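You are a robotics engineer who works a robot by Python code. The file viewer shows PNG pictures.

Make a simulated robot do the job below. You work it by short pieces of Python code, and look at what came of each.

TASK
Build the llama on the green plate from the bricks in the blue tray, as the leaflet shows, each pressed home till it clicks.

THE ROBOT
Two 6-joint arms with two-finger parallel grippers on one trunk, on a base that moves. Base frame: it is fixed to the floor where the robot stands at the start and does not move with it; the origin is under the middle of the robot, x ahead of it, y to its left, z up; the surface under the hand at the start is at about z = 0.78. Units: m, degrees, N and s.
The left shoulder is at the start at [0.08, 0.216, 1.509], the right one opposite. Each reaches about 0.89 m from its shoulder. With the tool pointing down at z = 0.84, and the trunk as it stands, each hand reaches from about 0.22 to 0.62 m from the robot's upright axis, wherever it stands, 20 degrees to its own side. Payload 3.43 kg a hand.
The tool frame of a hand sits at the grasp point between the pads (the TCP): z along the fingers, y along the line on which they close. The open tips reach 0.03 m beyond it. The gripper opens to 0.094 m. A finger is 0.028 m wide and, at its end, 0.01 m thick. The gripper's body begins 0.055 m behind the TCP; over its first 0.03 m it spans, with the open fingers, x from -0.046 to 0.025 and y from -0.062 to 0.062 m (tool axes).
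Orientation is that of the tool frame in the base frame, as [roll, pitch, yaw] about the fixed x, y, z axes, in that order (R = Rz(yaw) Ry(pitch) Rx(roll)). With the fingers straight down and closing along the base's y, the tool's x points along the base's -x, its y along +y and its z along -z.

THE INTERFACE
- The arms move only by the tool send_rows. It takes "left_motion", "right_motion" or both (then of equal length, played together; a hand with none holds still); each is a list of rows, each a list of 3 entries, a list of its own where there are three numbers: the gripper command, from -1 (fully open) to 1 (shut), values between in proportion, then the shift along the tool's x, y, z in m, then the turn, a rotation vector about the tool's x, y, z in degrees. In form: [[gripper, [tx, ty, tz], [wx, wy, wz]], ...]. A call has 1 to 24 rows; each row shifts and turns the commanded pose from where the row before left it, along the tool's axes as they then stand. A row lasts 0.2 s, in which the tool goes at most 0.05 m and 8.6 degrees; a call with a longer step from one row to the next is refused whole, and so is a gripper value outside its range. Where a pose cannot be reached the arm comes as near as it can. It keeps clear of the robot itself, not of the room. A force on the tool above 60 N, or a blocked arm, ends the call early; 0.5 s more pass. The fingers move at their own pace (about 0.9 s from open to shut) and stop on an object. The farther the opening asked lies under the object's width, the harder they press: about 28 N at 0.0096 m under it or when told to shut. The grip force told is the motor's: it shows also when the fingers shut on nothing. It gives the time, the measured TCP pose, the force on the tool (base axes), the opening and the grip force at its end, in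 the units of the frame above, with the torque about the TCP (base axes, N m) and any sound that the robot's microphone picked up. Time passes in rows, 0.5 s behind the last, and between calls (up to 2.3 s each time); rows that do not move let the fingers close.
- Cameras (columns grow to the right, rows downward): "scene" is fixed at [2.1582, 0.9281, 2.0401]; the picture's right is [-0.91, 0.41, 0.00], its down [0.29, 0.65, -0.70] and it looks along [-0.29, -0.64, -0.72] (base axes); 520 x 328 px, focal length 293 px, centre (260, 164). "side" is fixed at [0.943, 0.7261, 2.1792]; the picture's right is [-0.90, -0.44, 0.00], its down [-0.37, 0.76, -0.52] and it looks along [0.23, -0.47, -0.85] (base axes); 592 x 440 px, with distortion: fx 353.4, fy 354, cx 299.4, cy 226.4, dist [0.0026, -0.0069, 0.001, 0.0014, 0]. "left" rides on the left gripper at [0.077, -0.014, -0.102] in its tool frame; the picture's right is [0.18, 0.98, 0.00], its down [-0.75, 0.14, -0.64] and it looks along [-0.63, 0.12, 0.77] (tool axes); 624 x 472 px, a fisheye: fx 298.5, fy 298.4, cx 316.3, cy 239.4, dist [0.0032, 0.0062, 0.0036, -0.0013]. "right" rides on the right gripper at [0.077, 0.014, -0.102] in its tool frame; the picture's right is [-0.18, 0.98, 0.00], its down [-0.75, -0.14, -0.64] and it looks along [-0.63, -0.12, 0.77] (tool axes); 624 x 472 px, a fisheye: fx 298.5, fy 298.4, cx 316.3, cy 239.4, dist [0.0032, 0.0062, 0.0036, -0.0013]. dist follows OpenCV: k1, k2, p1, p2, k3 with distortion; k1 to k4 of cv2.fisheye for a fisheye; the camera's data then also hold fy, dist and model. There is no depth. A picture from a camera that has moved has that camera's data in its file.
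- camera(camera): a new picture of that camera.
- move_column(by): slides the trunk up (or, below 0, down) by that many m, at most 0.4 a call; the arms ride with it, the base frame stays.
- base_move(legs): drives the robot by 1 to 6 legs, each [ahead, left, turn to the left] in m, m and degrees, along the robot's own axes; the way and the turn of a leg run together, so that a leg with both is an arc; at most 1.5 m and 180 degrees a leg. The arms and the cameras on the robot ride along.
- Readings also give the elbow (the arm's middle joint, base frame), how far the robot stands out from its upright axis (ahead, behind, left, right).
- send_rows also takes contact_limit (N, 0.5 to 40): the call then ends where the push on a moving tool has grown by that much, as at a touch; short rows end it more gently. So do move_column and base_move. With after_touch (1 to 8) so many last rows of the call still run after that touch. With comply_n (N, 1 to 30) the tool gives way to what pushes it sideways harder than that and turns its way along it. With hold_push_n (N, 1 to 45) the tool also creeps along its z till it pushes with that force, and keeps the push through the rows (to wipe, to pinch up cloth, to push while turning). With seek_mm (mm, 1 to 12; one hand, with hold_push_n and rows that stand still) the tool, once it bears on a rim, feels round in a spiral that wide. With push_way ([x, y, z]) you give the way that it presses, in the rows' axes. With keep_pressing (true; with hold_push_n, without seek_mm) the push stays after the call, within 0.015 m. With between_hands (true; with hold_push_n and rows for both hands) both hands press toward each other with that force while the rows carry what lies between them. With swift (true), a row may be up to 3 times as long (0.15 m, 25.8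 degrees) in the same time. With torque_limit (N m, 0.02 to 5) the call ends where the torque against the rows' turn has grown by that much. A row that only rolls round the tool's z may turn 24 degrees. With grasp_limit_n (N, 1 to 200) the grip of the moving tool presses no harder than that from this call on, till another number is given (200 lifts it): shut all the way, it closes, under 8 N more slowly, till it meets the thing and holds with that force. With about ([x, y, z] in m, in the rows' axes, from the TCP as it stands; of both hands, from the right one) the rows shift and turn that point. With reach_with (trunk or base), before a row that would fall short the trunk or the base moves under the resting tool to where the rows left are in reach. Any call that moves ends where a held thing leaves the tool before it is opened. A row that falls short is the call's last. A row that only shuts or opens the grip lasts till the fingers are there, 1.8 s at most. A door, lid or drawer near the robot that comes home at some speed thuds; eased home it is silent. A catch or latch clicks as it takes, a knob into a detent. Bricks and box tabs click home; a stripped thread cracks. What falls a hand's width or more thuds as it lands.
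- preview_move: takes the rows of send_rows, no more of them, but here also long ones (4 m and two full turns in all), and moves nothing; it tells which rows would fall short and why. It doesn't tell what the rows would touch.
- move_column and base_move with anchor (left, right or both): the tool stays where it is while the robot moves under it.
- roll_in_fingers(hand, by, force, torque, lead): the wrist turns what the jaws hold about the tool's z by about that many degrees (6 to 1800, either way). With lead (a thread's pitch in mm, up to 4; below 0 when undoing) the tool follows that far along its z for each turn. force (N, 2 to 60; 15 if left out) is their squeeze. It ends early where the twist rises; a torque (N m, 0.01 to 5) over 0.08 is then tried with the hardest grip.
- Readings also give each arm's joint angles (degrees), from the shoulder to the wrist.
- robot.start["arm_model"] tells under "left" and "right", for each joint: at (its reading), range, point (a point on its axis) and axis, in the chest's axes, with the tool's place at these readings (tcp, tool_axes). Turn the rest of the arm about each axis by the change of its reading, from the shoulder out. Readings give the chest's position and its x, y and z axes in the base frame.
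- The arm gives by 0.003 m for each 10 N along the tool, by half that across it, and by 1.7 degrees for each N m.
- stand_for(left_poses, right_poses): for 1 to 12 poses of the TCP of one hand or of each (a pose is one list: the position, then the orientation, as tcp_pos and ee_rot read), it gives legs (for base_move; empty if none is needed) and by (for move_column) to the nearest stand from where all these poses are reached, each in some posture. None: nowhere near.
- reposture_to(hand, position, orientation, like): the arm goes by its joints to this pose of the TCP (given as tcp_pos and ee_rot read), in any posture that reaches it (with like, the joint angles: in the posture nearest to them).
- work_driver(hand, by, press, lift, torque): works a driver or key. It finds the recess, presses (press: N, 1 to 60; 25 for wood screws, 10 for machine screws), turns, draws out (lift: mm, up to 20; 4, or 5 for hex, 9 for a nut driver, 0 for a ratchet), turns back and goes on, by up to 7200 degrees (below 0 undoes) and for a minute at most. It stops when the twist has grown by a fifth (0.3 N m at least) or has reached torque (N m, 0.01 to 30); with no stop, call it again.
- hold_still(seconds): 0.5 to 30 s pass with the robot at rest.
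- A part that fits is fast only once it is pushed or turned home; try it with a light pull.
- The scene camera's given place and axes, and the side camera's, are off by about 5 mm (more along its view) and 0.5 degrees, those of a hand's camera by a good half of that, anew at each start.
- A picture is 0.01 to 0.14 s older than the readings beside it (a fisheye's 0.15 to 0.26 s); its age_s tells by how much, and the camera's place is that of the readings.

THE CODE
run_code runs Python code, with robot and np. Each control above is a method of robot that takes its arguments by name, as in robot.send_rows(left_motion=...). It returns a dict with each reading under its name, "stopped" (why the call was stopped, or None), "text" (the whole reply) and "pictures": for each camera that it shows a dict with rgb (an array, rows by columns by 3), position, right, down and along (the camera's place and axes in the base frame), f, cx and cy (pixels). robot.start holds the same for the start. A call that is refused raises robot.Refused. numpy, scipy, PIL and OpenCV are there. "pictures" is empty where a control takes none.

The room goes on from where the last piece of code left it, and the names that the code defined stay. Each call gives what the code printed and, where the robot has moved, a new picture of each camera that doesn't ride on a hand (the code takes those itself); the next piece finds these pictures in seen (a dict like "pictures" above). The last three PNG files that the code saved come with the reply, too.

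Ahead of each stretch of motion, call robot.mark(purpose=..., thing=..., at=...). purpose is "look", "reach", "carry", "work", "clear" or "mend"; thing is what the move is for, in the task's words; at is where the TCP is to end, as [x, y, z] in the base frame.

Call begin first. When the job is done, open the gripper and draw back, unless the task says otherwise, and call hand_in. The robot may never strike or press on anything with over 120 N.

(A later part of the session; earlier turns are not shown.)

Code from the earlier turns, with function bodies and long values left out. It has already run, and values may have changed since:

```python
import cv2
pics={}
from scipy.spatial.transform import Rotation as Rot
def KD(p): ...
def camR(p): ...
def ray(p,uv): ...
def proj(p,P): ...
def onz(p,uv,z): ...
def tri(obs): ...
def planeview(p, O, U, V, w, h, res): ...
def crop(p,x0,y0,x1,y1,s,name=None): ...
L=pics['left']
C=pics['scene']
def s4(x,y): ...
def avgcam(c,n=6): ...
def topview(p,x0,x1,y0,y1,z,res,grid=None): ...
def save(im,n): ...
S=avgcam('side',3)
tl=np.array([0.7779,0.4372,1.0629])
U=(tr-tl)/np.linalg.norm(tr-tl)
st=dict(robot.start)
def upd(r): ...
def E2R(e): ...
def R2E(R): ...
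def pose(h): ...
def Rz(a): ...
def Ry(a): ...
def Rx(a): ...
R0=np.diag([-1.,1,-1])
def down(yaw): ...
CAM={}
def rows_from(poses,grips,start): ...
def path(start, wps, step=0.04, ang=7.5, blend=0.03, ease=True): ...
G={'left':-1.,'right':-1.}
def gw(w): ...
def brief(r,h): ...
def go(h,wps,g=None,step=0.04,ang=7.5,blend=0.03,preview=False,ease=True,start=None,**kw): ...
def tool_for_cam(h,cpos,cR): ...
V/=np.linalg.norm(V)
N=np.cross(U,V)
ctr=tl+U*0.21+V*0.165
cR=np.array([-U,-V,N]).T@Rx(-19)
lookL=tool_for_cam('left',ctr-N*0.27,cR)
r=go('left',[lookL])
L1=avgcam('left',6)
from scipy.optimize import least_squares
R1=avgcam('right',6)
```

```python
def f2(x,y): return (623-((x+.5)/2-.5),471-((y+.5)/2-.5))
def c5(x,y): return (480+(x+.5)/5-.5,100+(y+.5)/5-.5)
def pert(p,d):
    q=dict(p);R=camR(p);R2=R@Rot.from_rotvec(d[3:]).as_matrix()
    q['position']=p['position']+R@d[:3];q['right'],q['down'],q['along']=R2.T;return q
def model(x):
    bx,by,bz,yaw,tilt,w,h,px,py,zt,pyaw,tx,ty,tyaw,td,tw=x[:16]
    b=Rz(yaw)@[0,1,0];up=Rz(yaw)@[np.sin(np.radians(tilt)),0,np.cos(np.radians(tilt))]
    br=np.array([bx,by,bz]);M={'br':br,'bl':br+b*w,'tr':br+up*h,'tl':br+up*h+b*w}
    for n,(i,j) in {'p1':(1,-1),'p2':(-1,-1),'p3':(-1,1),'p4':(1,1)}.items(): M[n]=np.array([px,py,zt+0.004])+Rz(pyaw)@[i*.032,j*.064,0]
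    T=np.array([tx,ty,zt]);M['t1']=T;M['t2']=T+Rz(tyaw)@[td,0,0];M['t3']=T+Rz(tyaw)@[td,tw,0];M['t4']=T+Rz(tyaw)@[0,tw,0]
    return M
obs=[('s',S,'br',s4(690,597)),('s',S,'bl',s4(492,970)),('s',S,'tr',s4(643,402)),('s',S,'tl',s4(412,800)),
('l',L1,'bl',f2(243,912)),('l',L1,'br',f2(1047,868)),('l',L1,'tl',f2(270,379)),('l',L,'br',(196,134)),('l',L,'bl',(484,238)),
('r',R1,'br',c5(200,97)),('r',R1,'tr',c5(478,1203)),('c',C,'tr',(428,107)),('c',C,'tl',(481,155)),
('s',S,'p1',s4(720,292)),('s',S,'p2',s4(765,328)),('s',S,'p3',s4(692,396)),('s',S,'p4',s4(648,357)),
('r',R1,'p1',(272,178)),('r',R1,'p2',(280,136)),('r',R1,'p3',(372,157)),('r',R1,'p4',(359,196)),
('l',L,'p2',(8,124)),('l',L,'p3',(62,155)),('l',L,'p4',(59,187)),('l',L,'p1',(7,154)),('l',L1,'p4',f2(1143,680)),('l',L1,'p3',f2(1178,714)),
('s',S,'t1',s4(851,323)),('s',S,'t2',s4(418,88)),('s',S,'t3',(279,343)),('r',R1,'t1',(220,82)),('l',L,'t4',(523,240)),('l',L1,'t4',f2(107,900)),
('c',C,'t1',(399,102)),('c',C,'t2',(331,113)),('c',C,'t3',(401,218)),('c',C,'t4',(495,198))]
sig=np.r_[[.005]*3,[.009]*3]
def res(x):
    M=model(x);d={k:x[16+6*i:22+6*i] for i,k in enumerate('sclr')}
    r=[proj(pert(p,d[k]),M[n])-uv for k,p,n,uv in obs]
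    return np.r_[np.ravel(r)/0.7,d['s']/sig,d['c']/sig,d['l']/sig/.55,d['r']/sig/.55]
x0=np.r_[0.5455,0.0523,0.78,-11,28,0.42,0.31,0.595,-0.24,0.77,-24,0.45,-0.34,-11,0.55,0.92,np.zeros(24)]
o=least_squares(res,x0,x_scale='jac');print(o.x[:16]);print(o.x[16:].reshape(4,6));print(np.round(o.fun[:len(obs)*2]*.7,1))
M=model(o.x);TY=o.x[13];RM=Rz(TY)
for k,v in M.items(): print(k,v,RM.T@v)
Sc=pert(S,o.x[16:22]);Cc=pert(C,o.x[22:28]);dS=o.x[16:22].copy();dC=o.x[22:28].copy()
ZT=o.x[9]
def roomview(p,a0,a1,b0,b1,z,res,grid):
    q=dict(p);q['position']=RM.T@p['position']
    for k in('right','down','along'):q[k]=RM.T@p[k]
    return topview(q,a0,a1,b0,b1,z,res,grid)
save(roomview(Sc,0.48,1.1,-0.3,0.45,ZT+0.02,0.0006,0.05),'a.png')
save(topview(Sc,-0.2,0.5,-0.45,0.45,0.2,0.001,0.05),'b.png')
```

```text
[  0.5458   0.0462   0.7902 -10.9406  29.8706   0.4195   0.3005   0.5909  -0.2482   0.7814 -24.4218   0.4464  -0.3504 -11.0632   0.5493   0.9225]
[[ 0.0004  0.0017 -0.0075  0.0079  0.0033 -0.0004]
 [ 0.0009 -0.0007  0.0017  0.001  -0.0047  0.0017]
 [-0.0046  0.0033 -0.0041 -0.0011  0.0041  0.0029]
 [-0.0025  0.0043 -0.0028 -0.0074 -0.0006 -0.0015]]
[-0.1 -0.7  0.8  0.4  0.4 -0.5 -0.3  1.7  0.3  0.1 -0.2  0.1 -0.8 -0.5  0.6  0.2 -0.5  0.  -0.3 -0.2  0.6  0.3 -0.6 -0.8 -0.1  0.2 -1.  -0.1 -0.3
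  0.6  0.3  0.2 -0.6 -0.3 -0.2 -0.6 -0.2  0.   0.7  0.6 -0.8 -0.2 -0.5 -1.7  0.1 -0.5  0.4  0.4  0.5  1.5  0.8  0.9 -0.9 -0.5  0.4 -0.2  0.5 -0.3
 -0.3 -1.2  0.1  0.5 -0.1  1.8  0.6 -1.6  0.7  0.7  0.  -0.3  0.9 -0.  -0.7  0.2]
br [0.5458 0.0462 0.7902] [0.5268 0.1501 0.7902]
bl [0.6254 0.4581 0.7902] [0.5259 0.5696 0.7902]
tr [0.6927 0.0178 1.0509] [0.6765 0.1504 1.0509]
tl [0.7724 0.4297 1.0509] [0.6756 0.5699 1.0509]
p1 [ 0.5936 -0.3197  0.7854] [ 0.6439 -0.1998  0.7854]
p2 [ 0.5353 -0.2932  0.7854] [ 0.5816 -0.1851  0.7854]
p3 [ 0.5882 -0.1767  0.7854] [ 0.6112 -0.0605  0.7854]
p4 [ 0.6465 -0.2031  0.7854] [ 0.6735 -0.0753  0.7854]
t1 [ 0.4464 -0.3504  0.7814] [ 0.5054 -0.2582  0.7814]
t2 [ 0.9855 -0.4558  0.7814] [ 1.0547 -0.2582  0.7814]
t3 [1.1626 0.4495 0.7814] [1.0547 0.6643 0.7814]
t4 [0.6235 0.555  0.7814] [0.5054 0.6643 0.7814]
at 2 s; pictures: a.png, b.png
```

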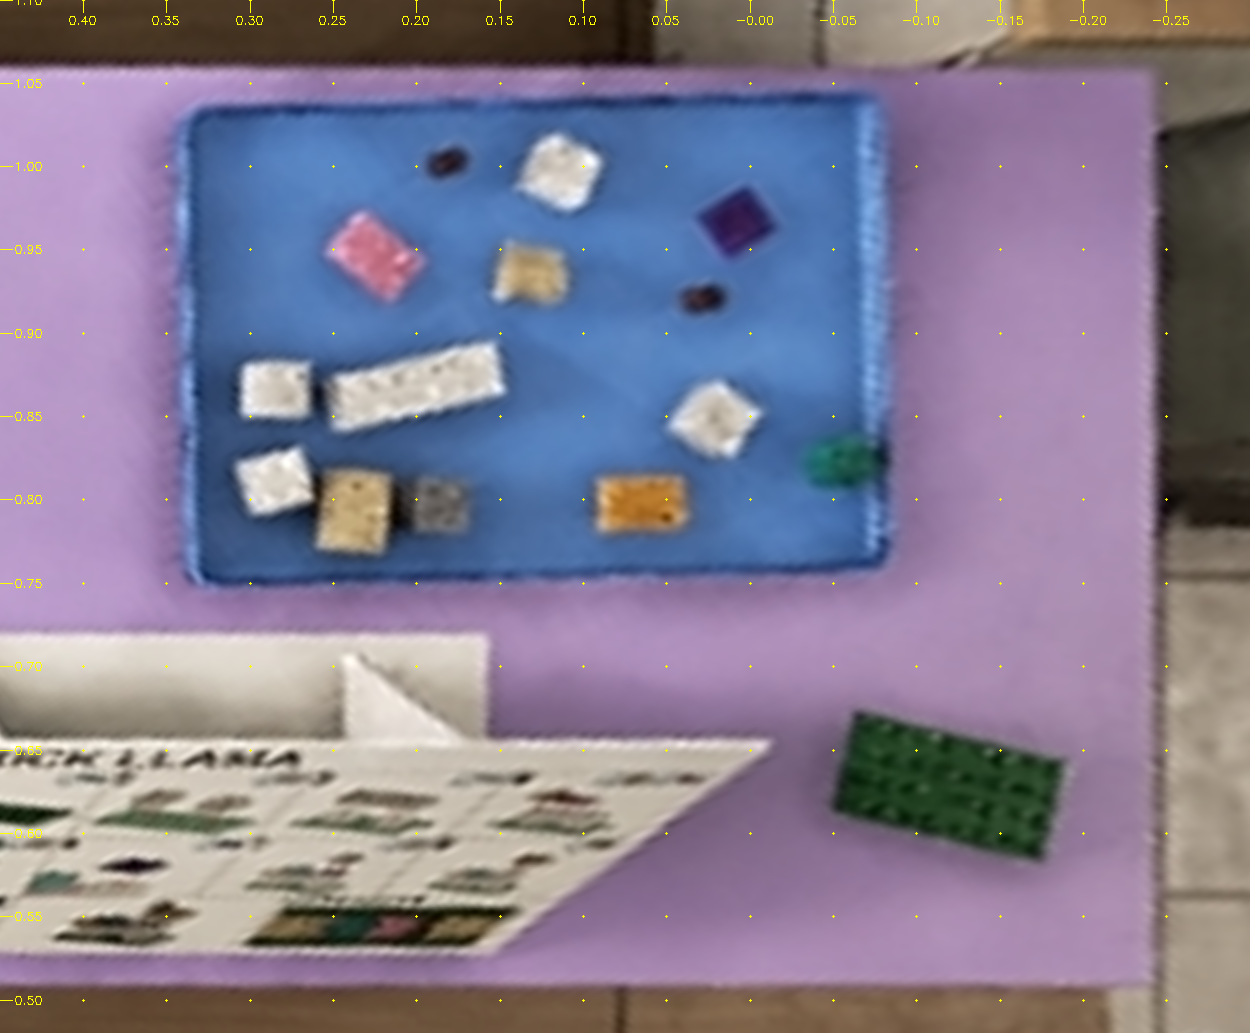

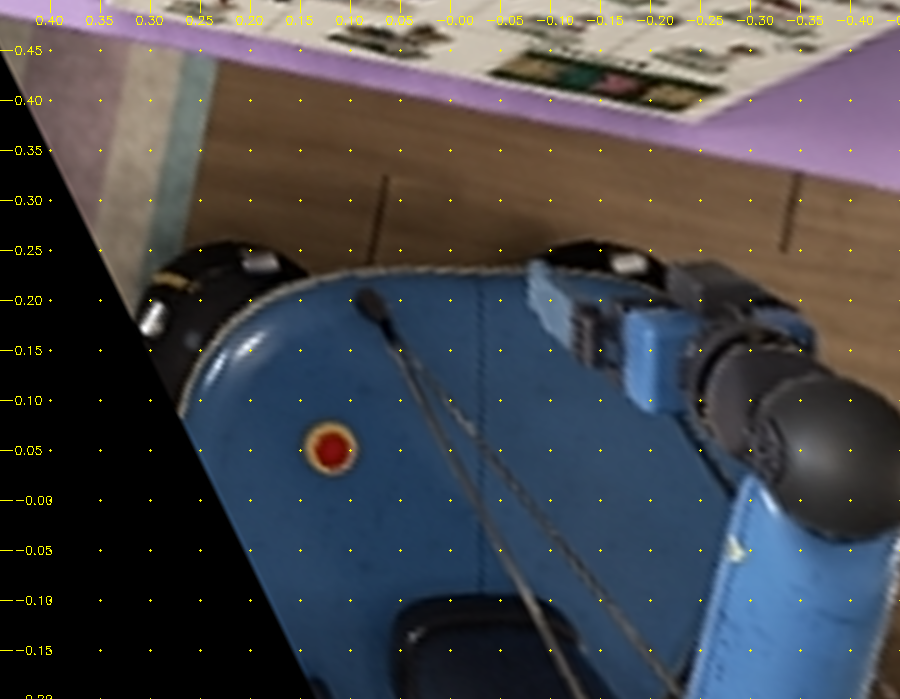

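```python
AM=robot.start['arm_model']
def fk(h,q):
    m=AM[h];R=np.eye(3);t=np.zeros(3);pts=[]
    for i in range(7):
        p=np.array(m['point'][i]);a=np.array(m['axis'][i]);pts.append(R@p+t)
        Q=Rot.from_rotvec(a*np.radians(q[i]-m['at'][i])).as_matrix()
        t=t+R@(p-Q@p);R=R@Q
    return np.array(pts),R@np.array(m['tcp'])+t,R@np.array(m['tool_axes']).T
def ik(h,P,R,chest,hd,q0=None):
    B=Rz(hd);p=B.T@(P-chest);Rl=B.T@R;m=AM[h];idx=[0,1,3,4,5,6]
    lo=np.array(m['range'])[idx,0];hi=np.array(m['range'])[idx,1]
    def full(x): q=np.zeros(7);q[idx]=x;return q
    def f(x):
        _,t,Q=fk(h,full(x));return np.r_[(t-p)*1000,Rot.from_matrix(Q.T@Rl).as_rotvec(degrees=True)*10]
    d=p-np.array(m['point'][1]);az=np.degrees(np.arctan2(d[1],d[0]));ty=np.degrees(np.arctan2(-Rl[1,0],-Rl[0,0]))
    sg=-1 if h=='right' else 1
    x0=np.clip([sg*az,20,60,0,-80,sg*((ty-az+180)%360-180)],lo+1,hi-1)
    o=least_squares(f,x0,bounds=(lo,hi));q=full(o.x);pts,t,Q=fk(h,q)
    return q,pts@B.T+chest,np.linalg.norm(o.fun[:3])
uu,vv=np.meshgrid(np.linspace(0,1,85),np.linspace(0,1,31))
LEAF=(M['br']+uu[...,None]*(M['bl']-M['br'])+vv[...,None]*(M['tr']-M['br'])).reshape(-1,3)
def segd(a,b,X):
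    t=np.clip((X-a)@(b-a)/((b-a)@(b-a)),0,1);return np.linalg.norm(X-a-t[:,None]*(b-a),axis=1).min()
def armclear(pts):
    f=pts[4]-(pts[5]-pts[4])*0.47
    return segd(f,pts[5],LEAF)
def room(a,b,z): return RM@np.array([a,b,z])
BR={'D':(.848,.018),'C':(.996,.111),'body':(.867,.197),'pink':(.946,.22),'slope':(.935,.127),'teal':(.822,-.058),'B':(.866,.281),'purple':(.966,.003),'A':(.811,.282),'tan':(.793,.234),'e1':(1.002,.178),'e2':(.92,.025)}
hd=75+TY
def chest_at(sa,sb,z,hd): c=room(sa,sb,z)-Rz(hd)@[.08,-.216,0];return c
for n,(a,b) in BR.items():
    d=np.hypot(a-.376,b+.05);z=min(1.507,1.025+np.sqrt(max(0,.672**2-d*d)))
    out=[]
    for dz in(0,.02,.05,.1):
        q,pts,e=ik('right',room(a,b,.82+dz),down(66),chest_at(.376,-.05,z,hd),hd);out.append((round(q[3]),round(armclear(pts),3),round(e,1)))
    print(n,round(d,3),round(z,3),out)
for z in(1.5,1.4,1.3,1.25,1.2):
    for tz in(.83,.88,.95):
        q,pts,e=ik('right',room(.62,-.165,tz),down(66),chest_at(.376,-.05,z,hd),hd);print(z,tz,q.round(),round(e,1))
print((onz(R1,[(290,52),(420,57),(500,66)],0)@RM),onz(L,[(172,34),(322,76),(415,117)],0)@RM)
S2=avgcam('side',3)
crop(S2,440,290,592,440,7,'a.png');crop(R1,200,20,624,160,3,'b.png')
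```

```text
D 0.477 1.498 [(34, np.float64(0.162), np.float64(0.0)), (44, np.float64(0.162), np.float64(0.0)), (55, np.float64(0.165), np.float64(0.0)), (68, np.float64(0.174), np.float64(0.0))]
C 0.641 1.228 [(34, np.float64(0.121), np.float64(0.0)), (38, np.float64(0.121), np.float64(0.0)), (44, np.float64(0.121), np.float64(0.0)), (49, np.float64(0.12), np.float64(0.0))]
body 0.55 1.412 [(34, np.float64(0.054), np.float64(0.0)), (42, np.float64(0.054), np.float64(0.0)), (51, np.float64(0.058), np.float64(0.0)), (62, np.float64(0.07), np.float64(0.0))]
pink 0.631 1.257 [(34, np.float64(0.055), np.float64(0.0)), (39, np.float64(0.055), np.float64(0.0)), (45, np.float64(0.054), np.float64(0.0)), (52, np.float64(0.052), np.float64(0.0))]
slope 0.586 1.353 [(34, np.float64(0.103), np.float64(0.0)), (41, np.float64(0.102), np.float64(0.0)), (49, np.float64(0.102), np.float64(0.0)), (59, np.float64(0.105), np.float64(0.0))]
teal 0.446 1.507 [(45, np.float64(0.209), np.float64(0.0)), (53, np.float64(0.21), np.float64(0.0)), (62, np.float64(0.212), np.float64(0.0)), (74, np.float64(0.219), np.float64(0.0))]
B 0.591 1.344 [(34, np.float64(0.016), np.float64(0.0)), (41, np.float64(0.014), np.float64(0.0)), (49, np.float64(0.018), np.float64(0.0)), (58, np.float64(0.031), np.float64(0.0))]
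purple 0.592 1.342 [(34, np.float64(0.174), np.float64(0.0)), (41, np.float64(0.174), np.float64(0.0)), (49, np.float64(0.173), np.float64(0.0)), (58, np.float64(0.174), np.float64(0.0))]
A 0.547 1.415 [(34, np.float64(0.026), np.float64(0.0)), (42, np.float64(0.028), np.float64(0.0)), (52, np.float64(0.037), np.float64(0.0)), (63, np.float64(0.057), np.float64(0.0))]
tan 0.505 1.469 [(34, np.float64(0.031), np.float64(0.0)), (43, np.float64(0.035), np.float64(0.0)), (54, np.float64(0.046), np.float64(0.0)), (66, np.float64(0.072), np.float64(0.0))]
e1 0.666 1.113 [(34, np.float64(0.105), np.float64(0.0)), (36, np.float64(0.104), np.float64(0.0)), (38, np.float64(0.102), np.float64(0.0)), (38, np.float64(0.096), np.float64(0.0))]
e2 0.549 1.412 [(34, np.float64(0.163), np.float64(0.0)), (42, np.float64(0.162), np.float64(0.0)), (51, np.float64(0.163), np.float64(0.0)), (62, np.float64(0.166), np.float64(0.0))]
1.5 0.83 [ 100.  -11.    0.   89.   -0.  -78. -102.] 0.0
1.5 0.88 [ 100.  -13.    0.  100.   -0.  -87. -102.] 0.0
1.5 0.95 [ 100.  -14.    0.  113.   -0.  -99. -102.] 0.0
1.4 0.83 [ 100.  -14.    0.  110.   -0.  -96. -102.] 0.0
1.4 0.88 [ 100.  -13.    0.  118.   -0. -105. -102.] 0.0
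1.4 0.95 [ 100.  -11.    0.  127.   -0. -115. -102.] 12.9
1.3 0.83 [ 100.  -11.    0.  126.   -0. -114. -102.] 0.0
1.3 0.88 [ 100.  -12.    0.  129.   -0. -115. -102.] 35.8
1.3 0.95 [ 100.  -14.    0.  134.   -0. -115. -102.] 88.7
1.25 0.83 [ 100.  -12.    0.  129.   -0. -115. -102.] 35.8
1.25 0.88 [ 100.  -14.    0.  133.   -0. -115. -102.] 73.7
1.25 0.95 [ 100.  -16.    0.  139.   -0. -115. -102.] 126.2
1.2 0.83 [ 100.  -14.    0.  133.   -0. -115. -102.] 73.7
1.2 0.88 [ 100.  -16.    0.  137.   -0. -115. -102.] 111.2
1.2 0.95 [ 100.  -19.    0.  143.   -0. -115. -102.] 163.5
[[ 0.5212 -0.2307  0.    ]
 [ 0.5123  0.2519  0.    ]
 [ 0.4845  0.6067  0.    ]] [[ 0.5292 -0.2563  0.    ]
 [ 0.5243  0.3201  0.    ]
 [ 0.5223  0.7047  0.    ]]
at 2 s; pictures: a.png, b.png
```

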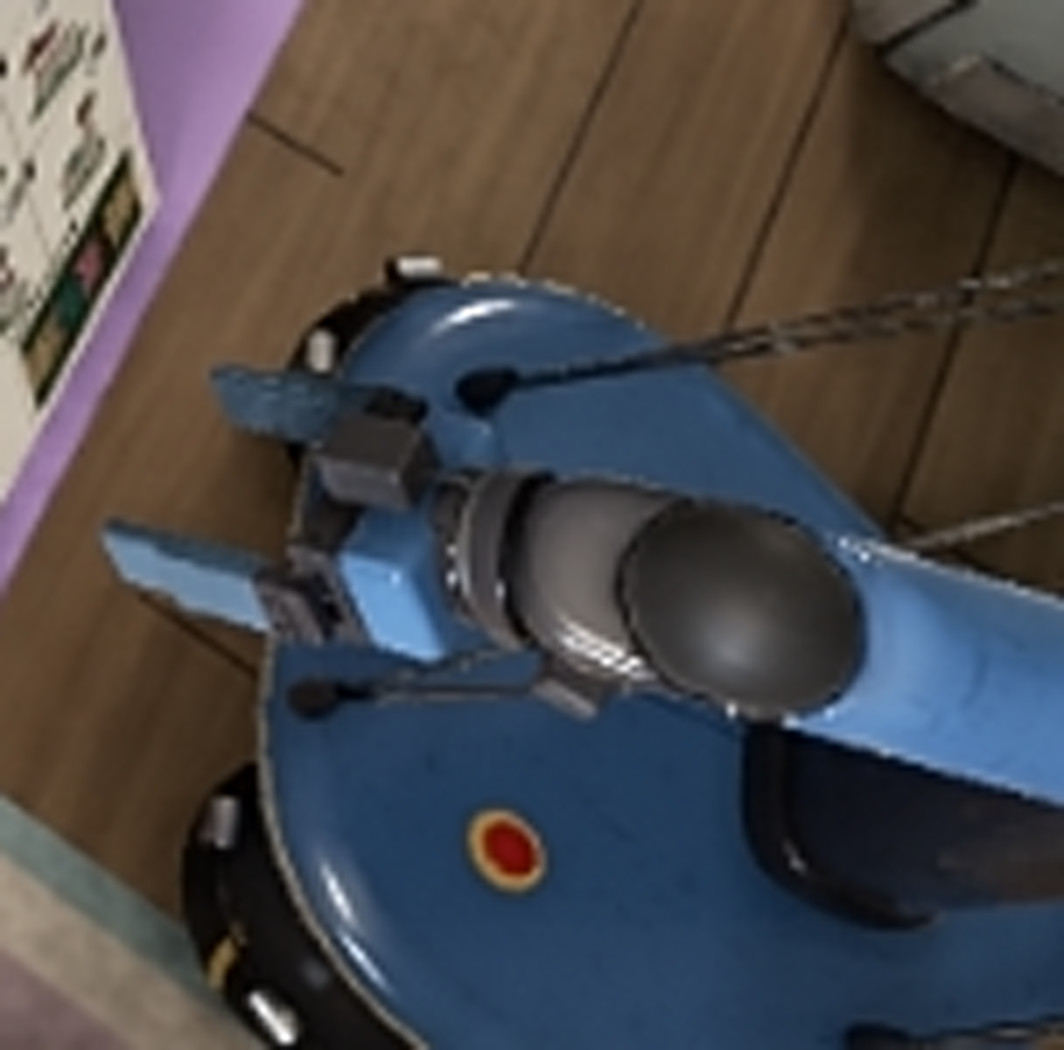

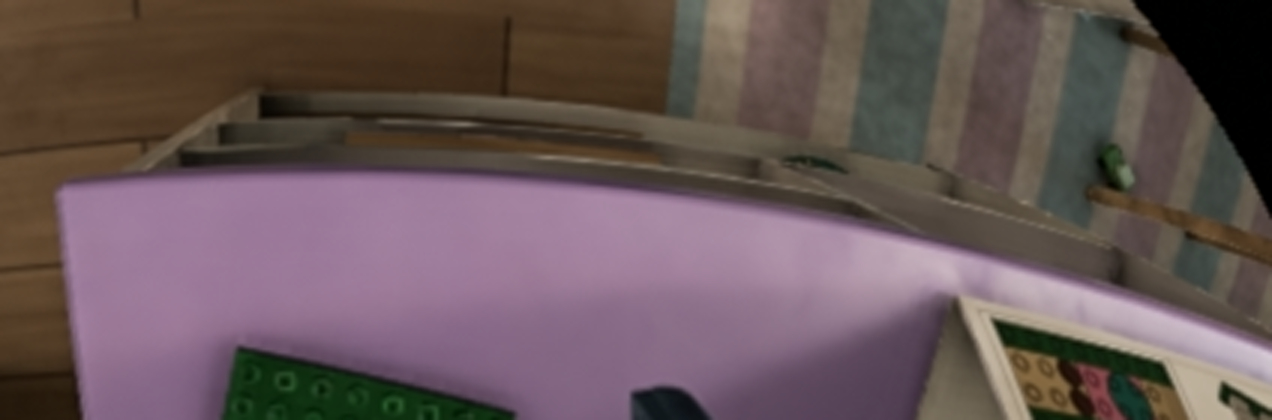

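```python
S2c=pert(S2,dS);C2=avgcam('scene',6);C2c=pert(C2,dC)
save(topview(S2c,-0.4,0.4,-0.45,0.45,0.28,0.001,0.05),'a.png')
crop(S2,380,0,592,330,4,'b.png');crop(C2,280,0,520,240,5,'c.png')
```

```text
at 2 s; pictures: a.png, b.png, c.png
```

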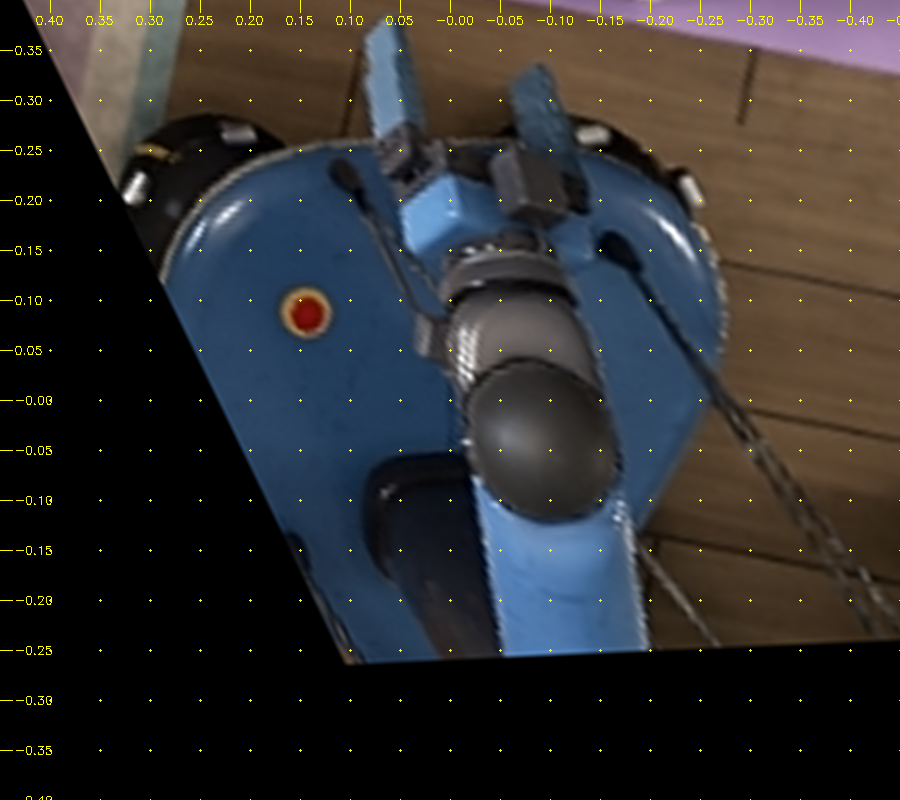

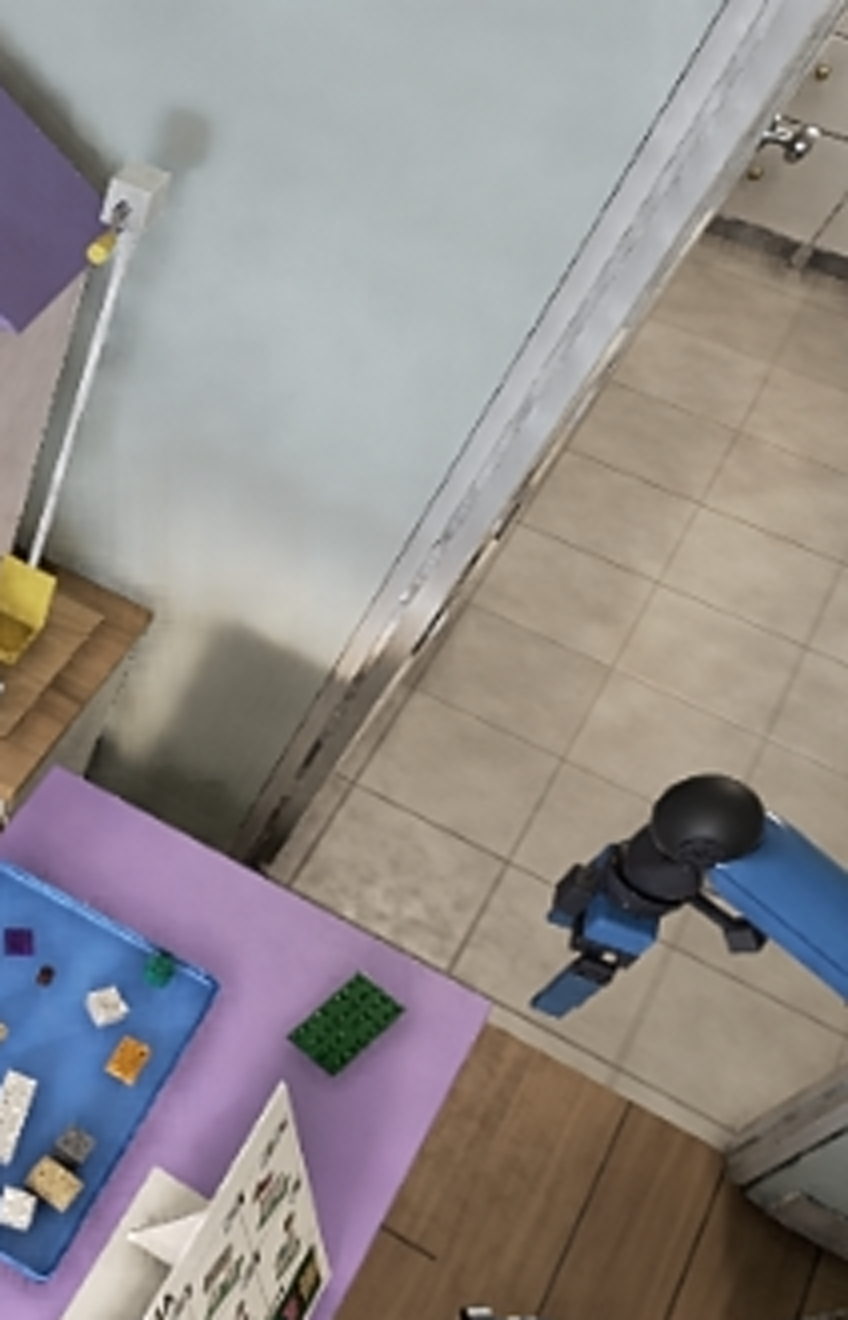

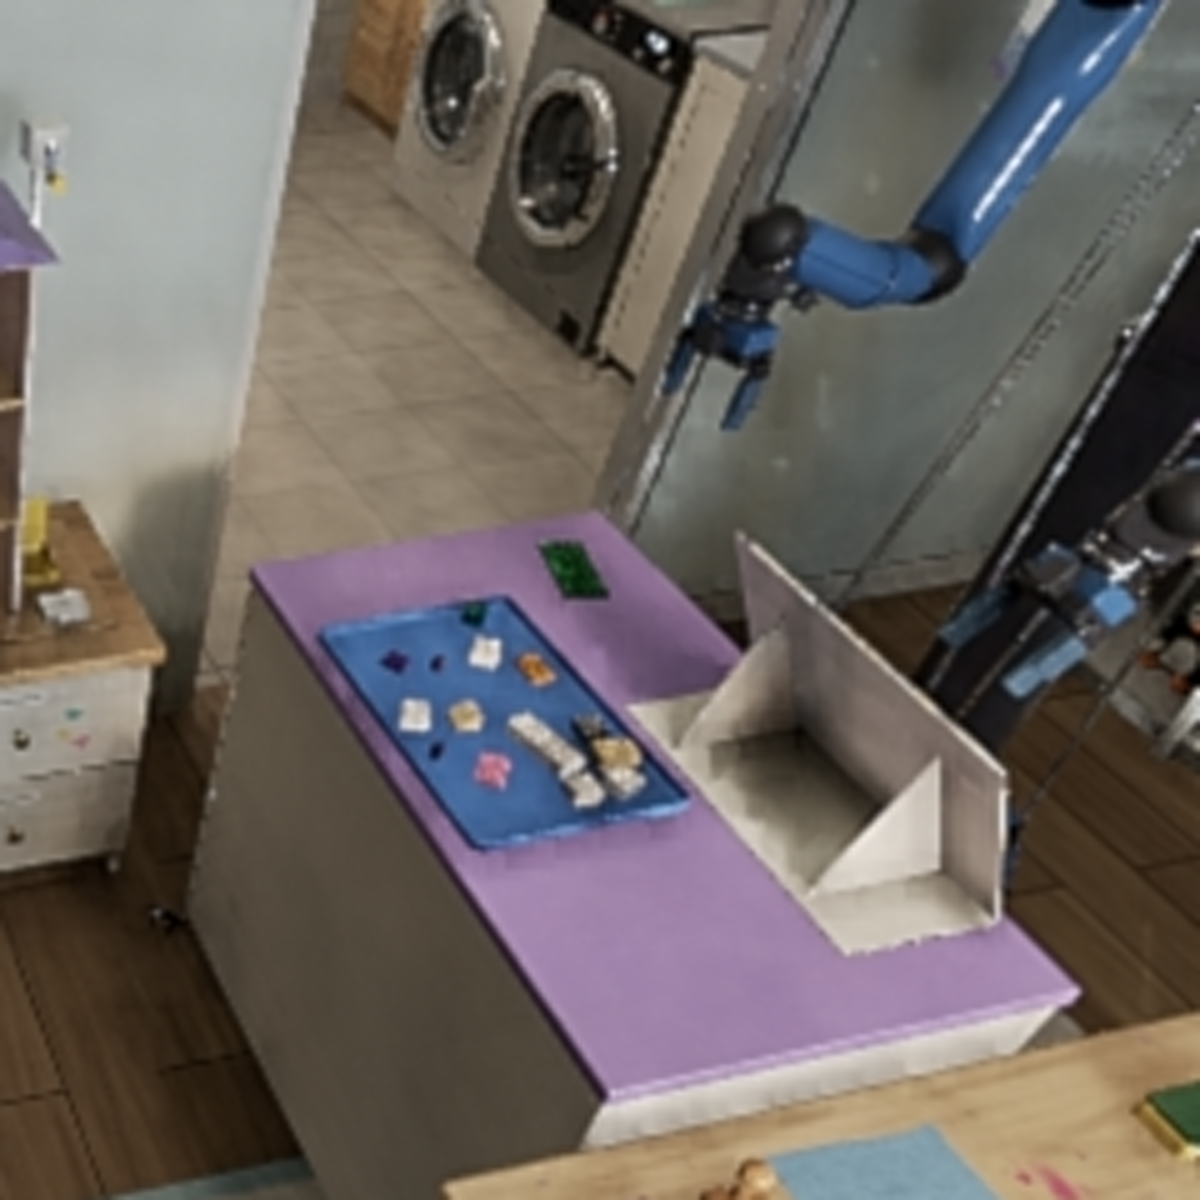

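```python
p,R=pose('right')
rows=[[-1,[-0.17,0,0],[0,0,0]]]+[[-1,[-0.003,0,0],[0,0,0]]]*23
print(robot.preview_move(right_motion=rows)['text'])
for i in range(0,24,3):
    w=p+[0.17+0.003*i,0,0.205];print(i+1,np.linalg.norm(w-np.array([0.0802,-0.2156,1.5075])))
hd=72+TY;sa,sb=.39,-.15
def tilted(yaw,tilt): return Rz(yaw)@Ry(-tilt)@R0   # tilt>0: wrist leans to the camera's side
def chk(a,b,ryaw,tilt,Lm=.668):
    R=tilted(ryaw+TY,tilt);tip=room(a,b,.792);P=tip-R[:,2]*.03;w=RM.T@(P-R[:,2]*.205)
    d=np.hypot(w[0]-sa,w[1]-sb);z=min(1.507,w[2]+np.sqrt(max(0,Lm**2-d*d)))
    q,pts,e=ik('right',P,R,chest_at(sa,sb,z,hd),hd)
    return 'tilt %d d %.3f z %.3f clear %.3f err %.1f'%(tilt,d,z,armclear(pts),e),q.round()
for n,yw,ts in(('A',102,(20,25,30,35)),('B',90,(15,20,25,30)),('tan',88,(20,25,30,35)),('body',102,(0,5,10)),('pink',50,(0,)),('C',60,(0,)),('e1',28,(0,5,10)),('slope',85,(0,))):
    for t in ts: print(n,*chk(*BR[n],yw,t))
# forearm thickness from the side picture
save(topview(S2c,0.1,0.6,-0.4,-0.05,1.22,0.0006,0.05),'a.png')
save(topview(S2c,0.05,0.55,0.1,0.45,1.15,0.0006,0.05),'b.png')
```

```text
right hand would fall short: row 23, 24 (row 23: the arm is stretched; short by 0.005 m and 0.0 degrees; the last pose is in reach with the trunk moved by -0.05 m; with reach_with the robot looks for a place from which the rows are in reach)
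1 0.6292541934703337
4 0.6374971686211633
7 0.645760358027651
10 0.6540429955285815
13 0.6623443515272097
16 0.6706637309412222
19 0.6790004712811325
22 0.6873539408485269
A tilt 20 d 0.563 z 1.373 clear 0.054 err 0.0 [ 33.  40.   0.  37.  19. -69. -69.]
A tilt 25 d 0.554 z 1.378 clear 0.067 err 0.0 [ 35.  39.   0.  37.  25. -67. -73.]
A tilt 30 d 0.547 z 1.379 clear 0.080 err 0.0 [ 37.  38.   0.  37.  30. -65. -77.]
A tilt 35 d 0.540 z 1.378 clear 0.094 err 0.0 [ 38.  37.   0.  37.  36. -64. -82.]
B tilt 15 d 0.603 z 1.306 clear 0.062 err 0.0 [ 34.  47.   0.  37.  12. -75. -54.]
B tilt 20 d 0.591 z 1.324 clear 0.073 err 0.0 [ 36.  45.   0.  37.  17. -71. -58.]
B tilt 25 d 0.580 z 1.336 clear 0.084 err 0.0 [ 37.  43.   0.  37.  22. -67. -62.]
B tilt 30 d 0.570 z 1.344 clear 0.095 err 0.0 [ 39.  41.   0.  37.  28. -64. -66.]
tan tilt 20 d 0.502 z 1.453 clear 0.066 err 0.0 [ 35.  31.   0.  37.  18. -57. -59.]
tan tilt 25 d 0.491 z 1.458 clear 0.079 err 0.0 [ 37.  30.   0.  37.  25. -54. -65.]
tan tilt 30 d 0.480 z 1.460 clear 0.093 err 0.0 [ 38.  29.   0.  37.  31. -51. -71.]
tan tilt 35 d 0.470 z 1.459 clear 0.107 err 0.0 [ 40.  27.   0.  37.  38. -50. -77.]
body tilt 0 d 0.590 z 1.341 clear 0.074 err 0.0 [ 36.  45.   0.  37.  -0. -82. -66.]
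body tilt 5 d 0.582 z 1.354 clear 0.088 err 0.0 [ 38.  43.   0.  37.   5. -78. -69.]
body tilt 10 d 0.574 z 1.364 clear 0.101 err 0.0 [ 40.  42.   0.  37.  10. -76. -72.]
pink tilt 0 d 0.668 z 1.041 clear 0.124 err 0.0 [  38.   72.    0.   37.   -0. -109.  -16.]
C tilt 0 d 0.660 z 1.131 clear 0.176 err 0.0 [  49.   64.    0.   37.   -0. -101.  -37.]
e1 tilt 0 d 0.694 z 1.027 clear 0.140 err 9.6 [ 44.  84.   0.  12.  -0. -96.   0.]
e1 tilt 5 d 0.674 z 1.026 clear 0.156 err 0.0 [  44.   75.    0.   32.   -0. -102.    0.]
e1 tilt 10 d 0.654 z 1.162 clear 0.142 err 0.0 [ 44.  61.   0.  37.  -0. -88.   0.]
slope tilt 0 d 0.611 z 1.296 clear 0.138 err 0.0 [ 45.  49.   0.  37.  -0. -86. -58.]
at 2 s; pictures: scene, side, a.png, b.png
```

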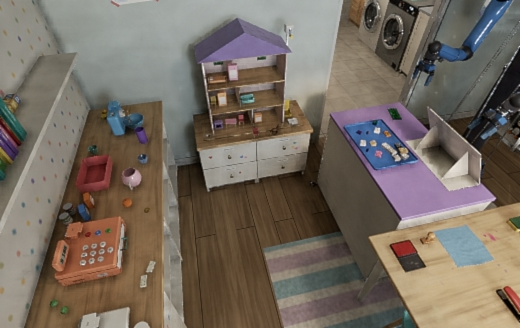

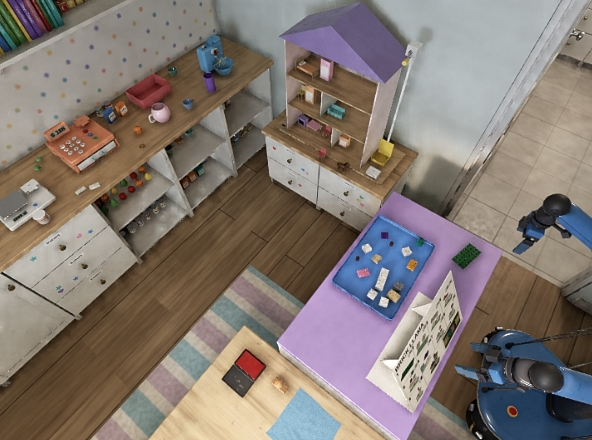

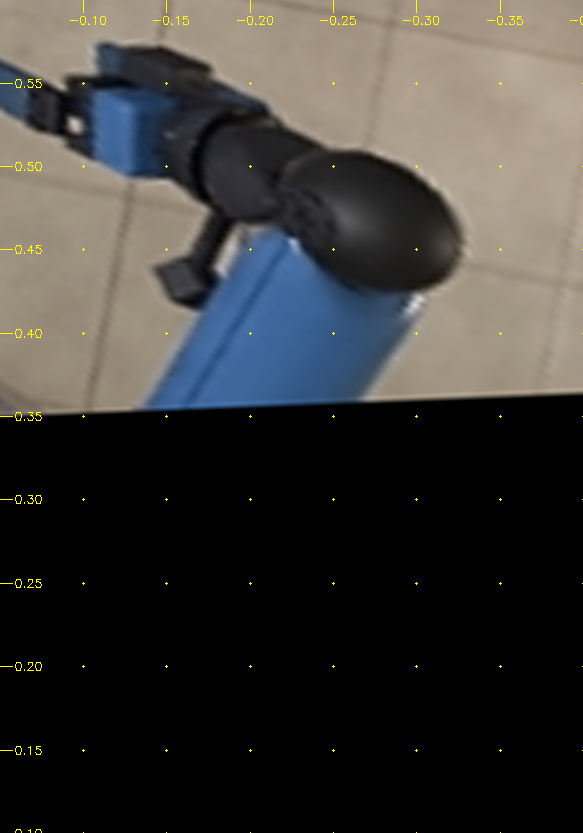

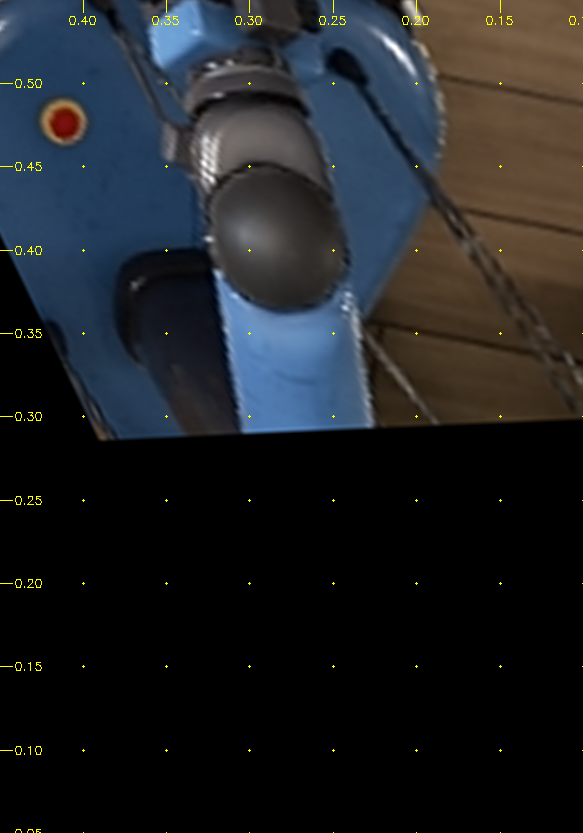

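```python
pl=path(pose('left'),[(np.array([0.40,0.22,1.0]),down(0))])
pr=path(pose('right'),[(np.array([0.60,-0.28,0.95]),down(65.6))])
n=max(len(pl),len(pr));pl+=[pl[-1]]*(n-len(pl));pr+=[pr[-1]]*(n-len(pr))
lm=rows_from(pl,[-1]*n,pose('left'));rm=rows_from(pr,[-1]*n,pose('right'))
pv=robot.preview_move(left_motion=lm,right_motion=rm);print(pv['text'])
if 'every row' in pv['text']:
    robot.mark(purpose='reach',thing='white 2x2 brick in the blue tray',at=[0.836,-0.145,0.82])
    r=upd(robot.send_rows(left_motion=lm,right_motion=rm));print(r['text'])
    R2=avgcam('right',8);R2['tool']=pose('right')
    save(cv2.resize(R2['rgb'],None,fx=2,fy=2,interpolation=cv2.INTER_CUBIC),'a.png')
```

```text
every row is in reach
t: 4.6
left_tcp_pos: [0.4003, 0.2197, 0.9997]
left_ee_rot: [-179.6, 0.2, 179.8]
left_wrist_force: [0.4, -0.3, -0.4]
left_wrist_torque: [-0.01, -0.02, -0.02]
left_width: 0.0938
left_grasp_force: 0.1
left_joint angles: [1.0, -4.9, 0.0, 112.5, 0.4, -107.5, -1.1]
left_elbow: [0.0856, 0.2172, 1.1453]
right_tcp_pos: [0.5984, -0.2806, 0.9495]
right_ee_rot: [180.0, 0.1, -114.3]
right_wrist_force: [0.2, -0.5, -1.1]
right_wrist_torque: [0.01, 0.04, 0.03]
right_width: 0.0939
right_grasp_force: 0.0
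right_joint angles: [7.2, 28.9, 0.0, 57.9, 0.1, -86.8, -73.0]
right_elbow: [0.2856, -0.2438, 1.2095]
left joints allow a turn about the tool's z of: [170.0, -170.0]
right joints allow a turn about the tool's z of: [240.0, -100.0]
trunk travel left (down, up): [-0.84, 0.0]
robot x, y, heading: [0.0049, -0.0024, -0.1]
stands out: [0.661, 0.332, 0.304, 0.372]
chest position: [0.0005, 0.0001, 1.5073]
chest axes: [[1.0, 0.0, -0.0002], [0.0, 1.0, 0.0], [0.0002, 0.0, 1.0]]
at 5 s; pictures: scene, side, a.png
```

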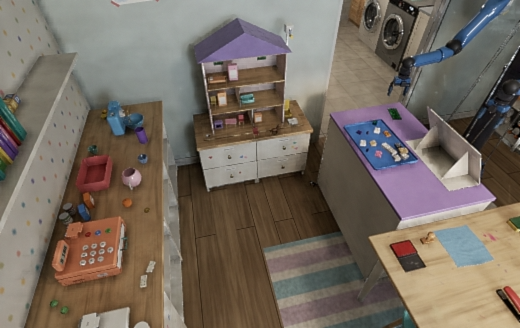

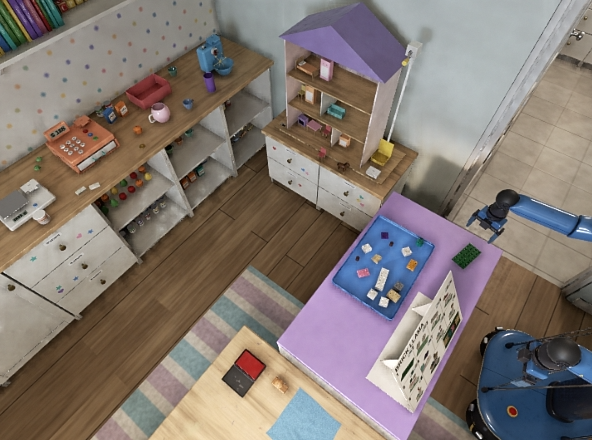

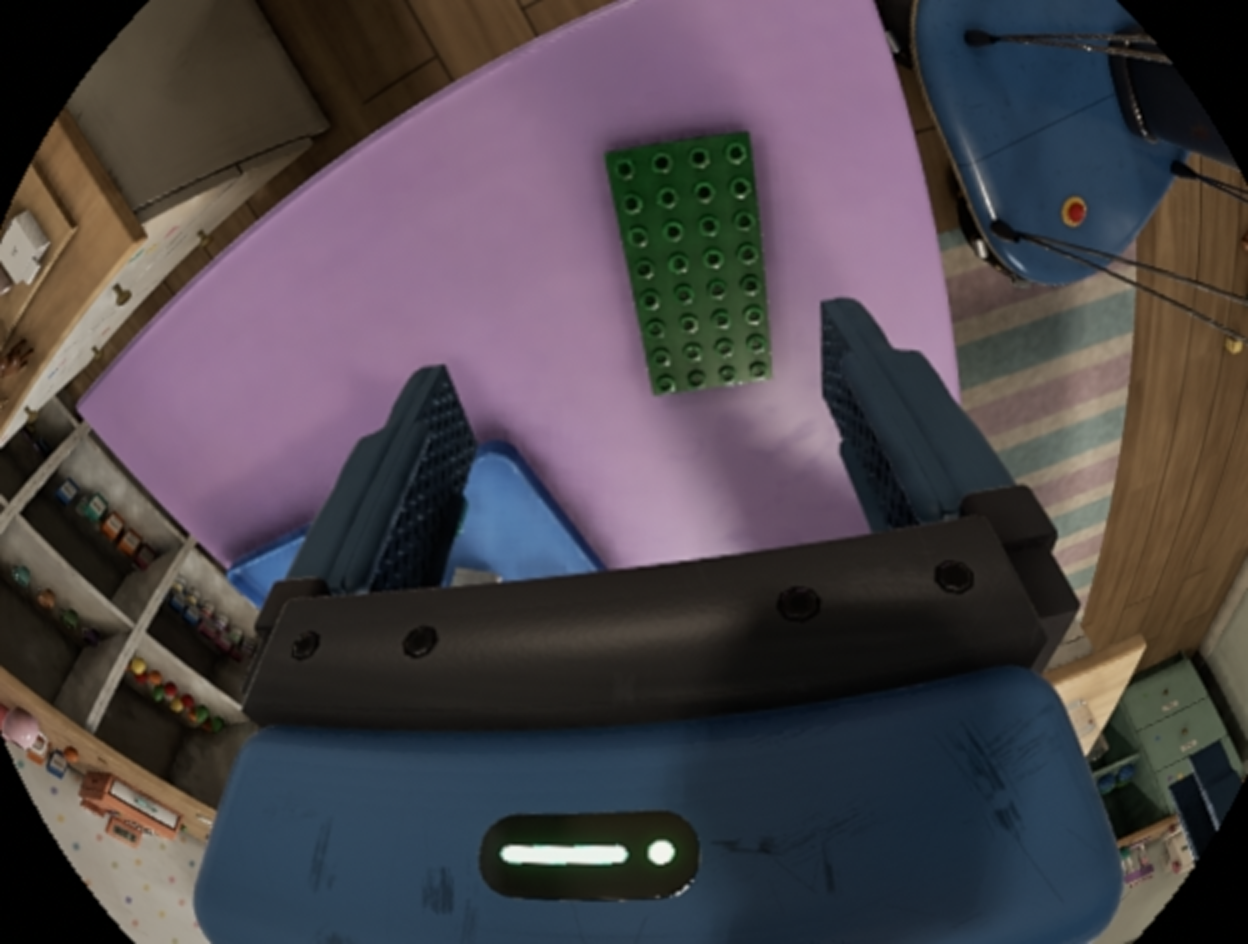

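```python
def c7(x,y): return (440+(x+.5)/7-.5,290+(y+.5)/7-.5)
def h2(x,y): return ((x+.5)/2-.5,(y+.5)/2-.5)
print(tri([(S2c,c7(222,820)),(R2,h2(983,250))]),tri([(S2c,c7(270,1015)),(R2,h2(1018,278))]),tri([(S2c,c7(507,848)),(R2,h2(1075,211))]),tri([(S2c,c7(320,350)),(R2,h2(892,42))]))
save(topview(R2,-0.4,0.45,-0.45,0.9,0.2,0.0012,0.05),'a.png')
print(onz(R2,[h2(876,5),h2(940,230),h2(958,380)],0.78)@RM)
print(onz(R2,[h2(607,153),h2(748,131),h2(772,379),h2(654,395)],0.785))
```

```text
(array([0.2225, 0.1813, 0.173 ]), [array([1.3, 0.5]), array([-1.6,  0.6])]) (array([0.1583, 0.2844, 0.145 ]), [array([0.9, 0.3]), array([-0.9,  0.4])]) (array([0.078 , 0.1383, 0.2692]), [array([1. , 0.2]), array([-1.1,  0.5])]) (array([ 0.2251, -0.1917,  0.1755]), [array([0.7, 0.1]), array([-0.9,  0.5])])
[[ 0.5026 -0.2246  0.78  ]
 [ 0.5    -0.1115  0.78  ]
 [ 0.5021 -0.0187  0.78  ]]
[[ 0.5873 -0.3196  0.785 ]
 [ 0.5314 -0.2948  0.785 ]
 [ 0.5839 -0.1783  0.785 ]
 [ 0.6405 -0.2046  0.785 ]]
at 5 s; pictures: a.png
```

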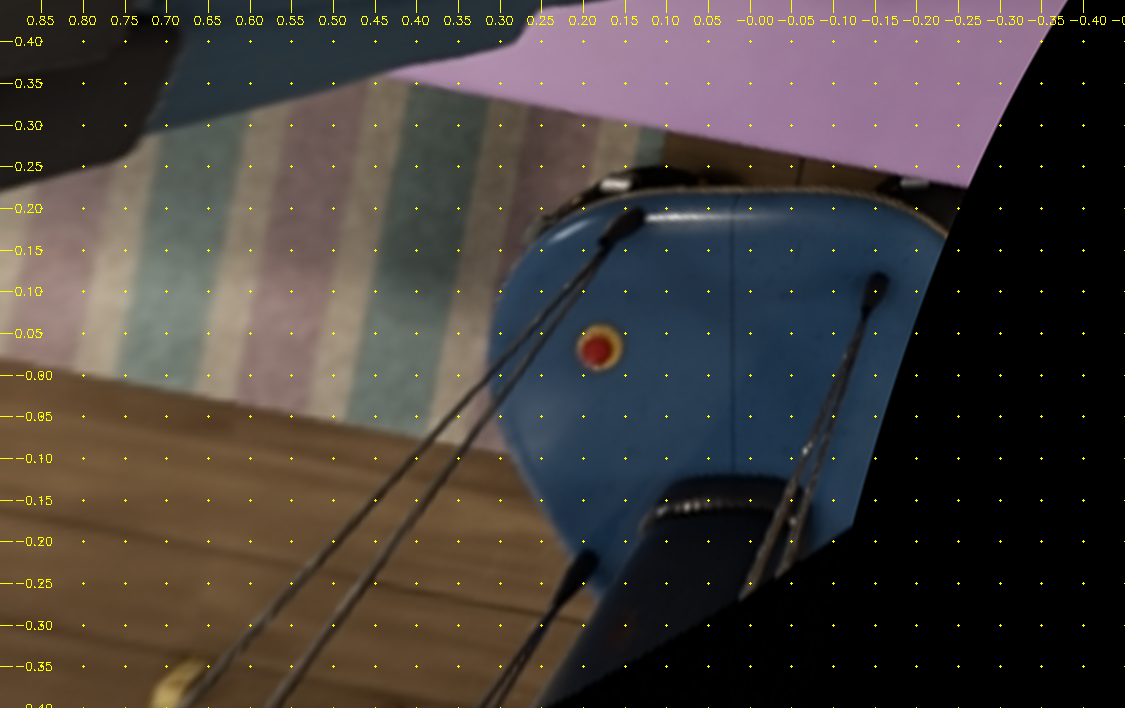

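```python
def leg_to(x,y,hdg):
    c=np.array(st['chest position']);ax=st['chest axes'][0];h0=np.degrees(np.arctan2(ax[1],ax[0]))
    th=hdg-h0;d=Rz(-h0-th/2)@np.array([x-c[0],y-c[1],0]);t=np.radians(th)
    k=(t/2)/np.sin(t/2) if abs(t)>1e-6 else 1
    return [float(d[0]*k),float(d[1]*k),float(th)]
c=chest_at(.386,-.15,0,hd);lg=leg_to(c[0],c[1],hd);print(c,lg)
r=upd(robot.base_move(legs=[lg],anchor='right'));print(r['text'])
def chest(): 
    ax=st['chest axes'][0];return np.array(st['chest position']),np.degrees(np.arctan2(ax[1],ax[0]))
def shoulder():
    c,h=chest();return c+Rz(h)@[.0797,-.2156,0]
print(RM.T@shoulder(),chest()[1]-TY)
R3=avgcam('right',8);R3['tool']=pose('right')
save(cv2.resize(R3['rgb'],None,fx=2,fy=2,interpolation=cv2.INTER_CUBIC),'a.png')
```

```text
[ 0.1224 -0.1863  0.    ] [0.01105455952406267, -0.23328508810762927, 60.93681129258516]
t: 11.8
left_tcp_pos: [0.1842, 0.2824, 0.9997]
left_ee_rot: [-179.7, 0.2, -132.0]
left_wrist_force: [0.6, -0.3, 0.1]
left_wrist_torque: [-0.01, -0.03, 0.02]
left_width: 0.0938
left_grasp_force: 0.0
left_joint angles: [1.0, -4.9, 0.0, 112.5, 0.4, -107.5, -1.1]
left_elbow: [-0.0211, 0.0478, 1.1437]
right_tcp_pos: [0.5926, -0.2916, 0.9487]
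right_ee_rot: [179.9, -0.1, -115.6]
right_wrist_force: [0.5, -0.3, -0.5]
right_wrist_torque: [-0.01, -0.02, 0.01]
right_width: 0.0939
right_grasp_force: 0.0
right_joint angles: [56.9, -8.9, 0.0, 107.3, -0.1, -98.4, -73.1]
right_elbow: [0.275, -0.2437, 1.1432]
trunk travel left (down, up): [-0.84, 0.0]
robot x, y, heading: [0.0837, -0.158, 48.6]
stands out: [0.447, 0.374, 0.343, 0.531]
chest position: [0.0829, -0.162, 1.5078]
chest axes: [[0.6654, 0.7465, -0.0005], [-0.7465, 0.6654, 0.0], [0.0003, 0.0004, 1.0]]
cut short: leg 1
[ 0.3386 -0.1844  1.5078] 59.35066473101574
at 12 s; pictures: scene, side, a.png
```

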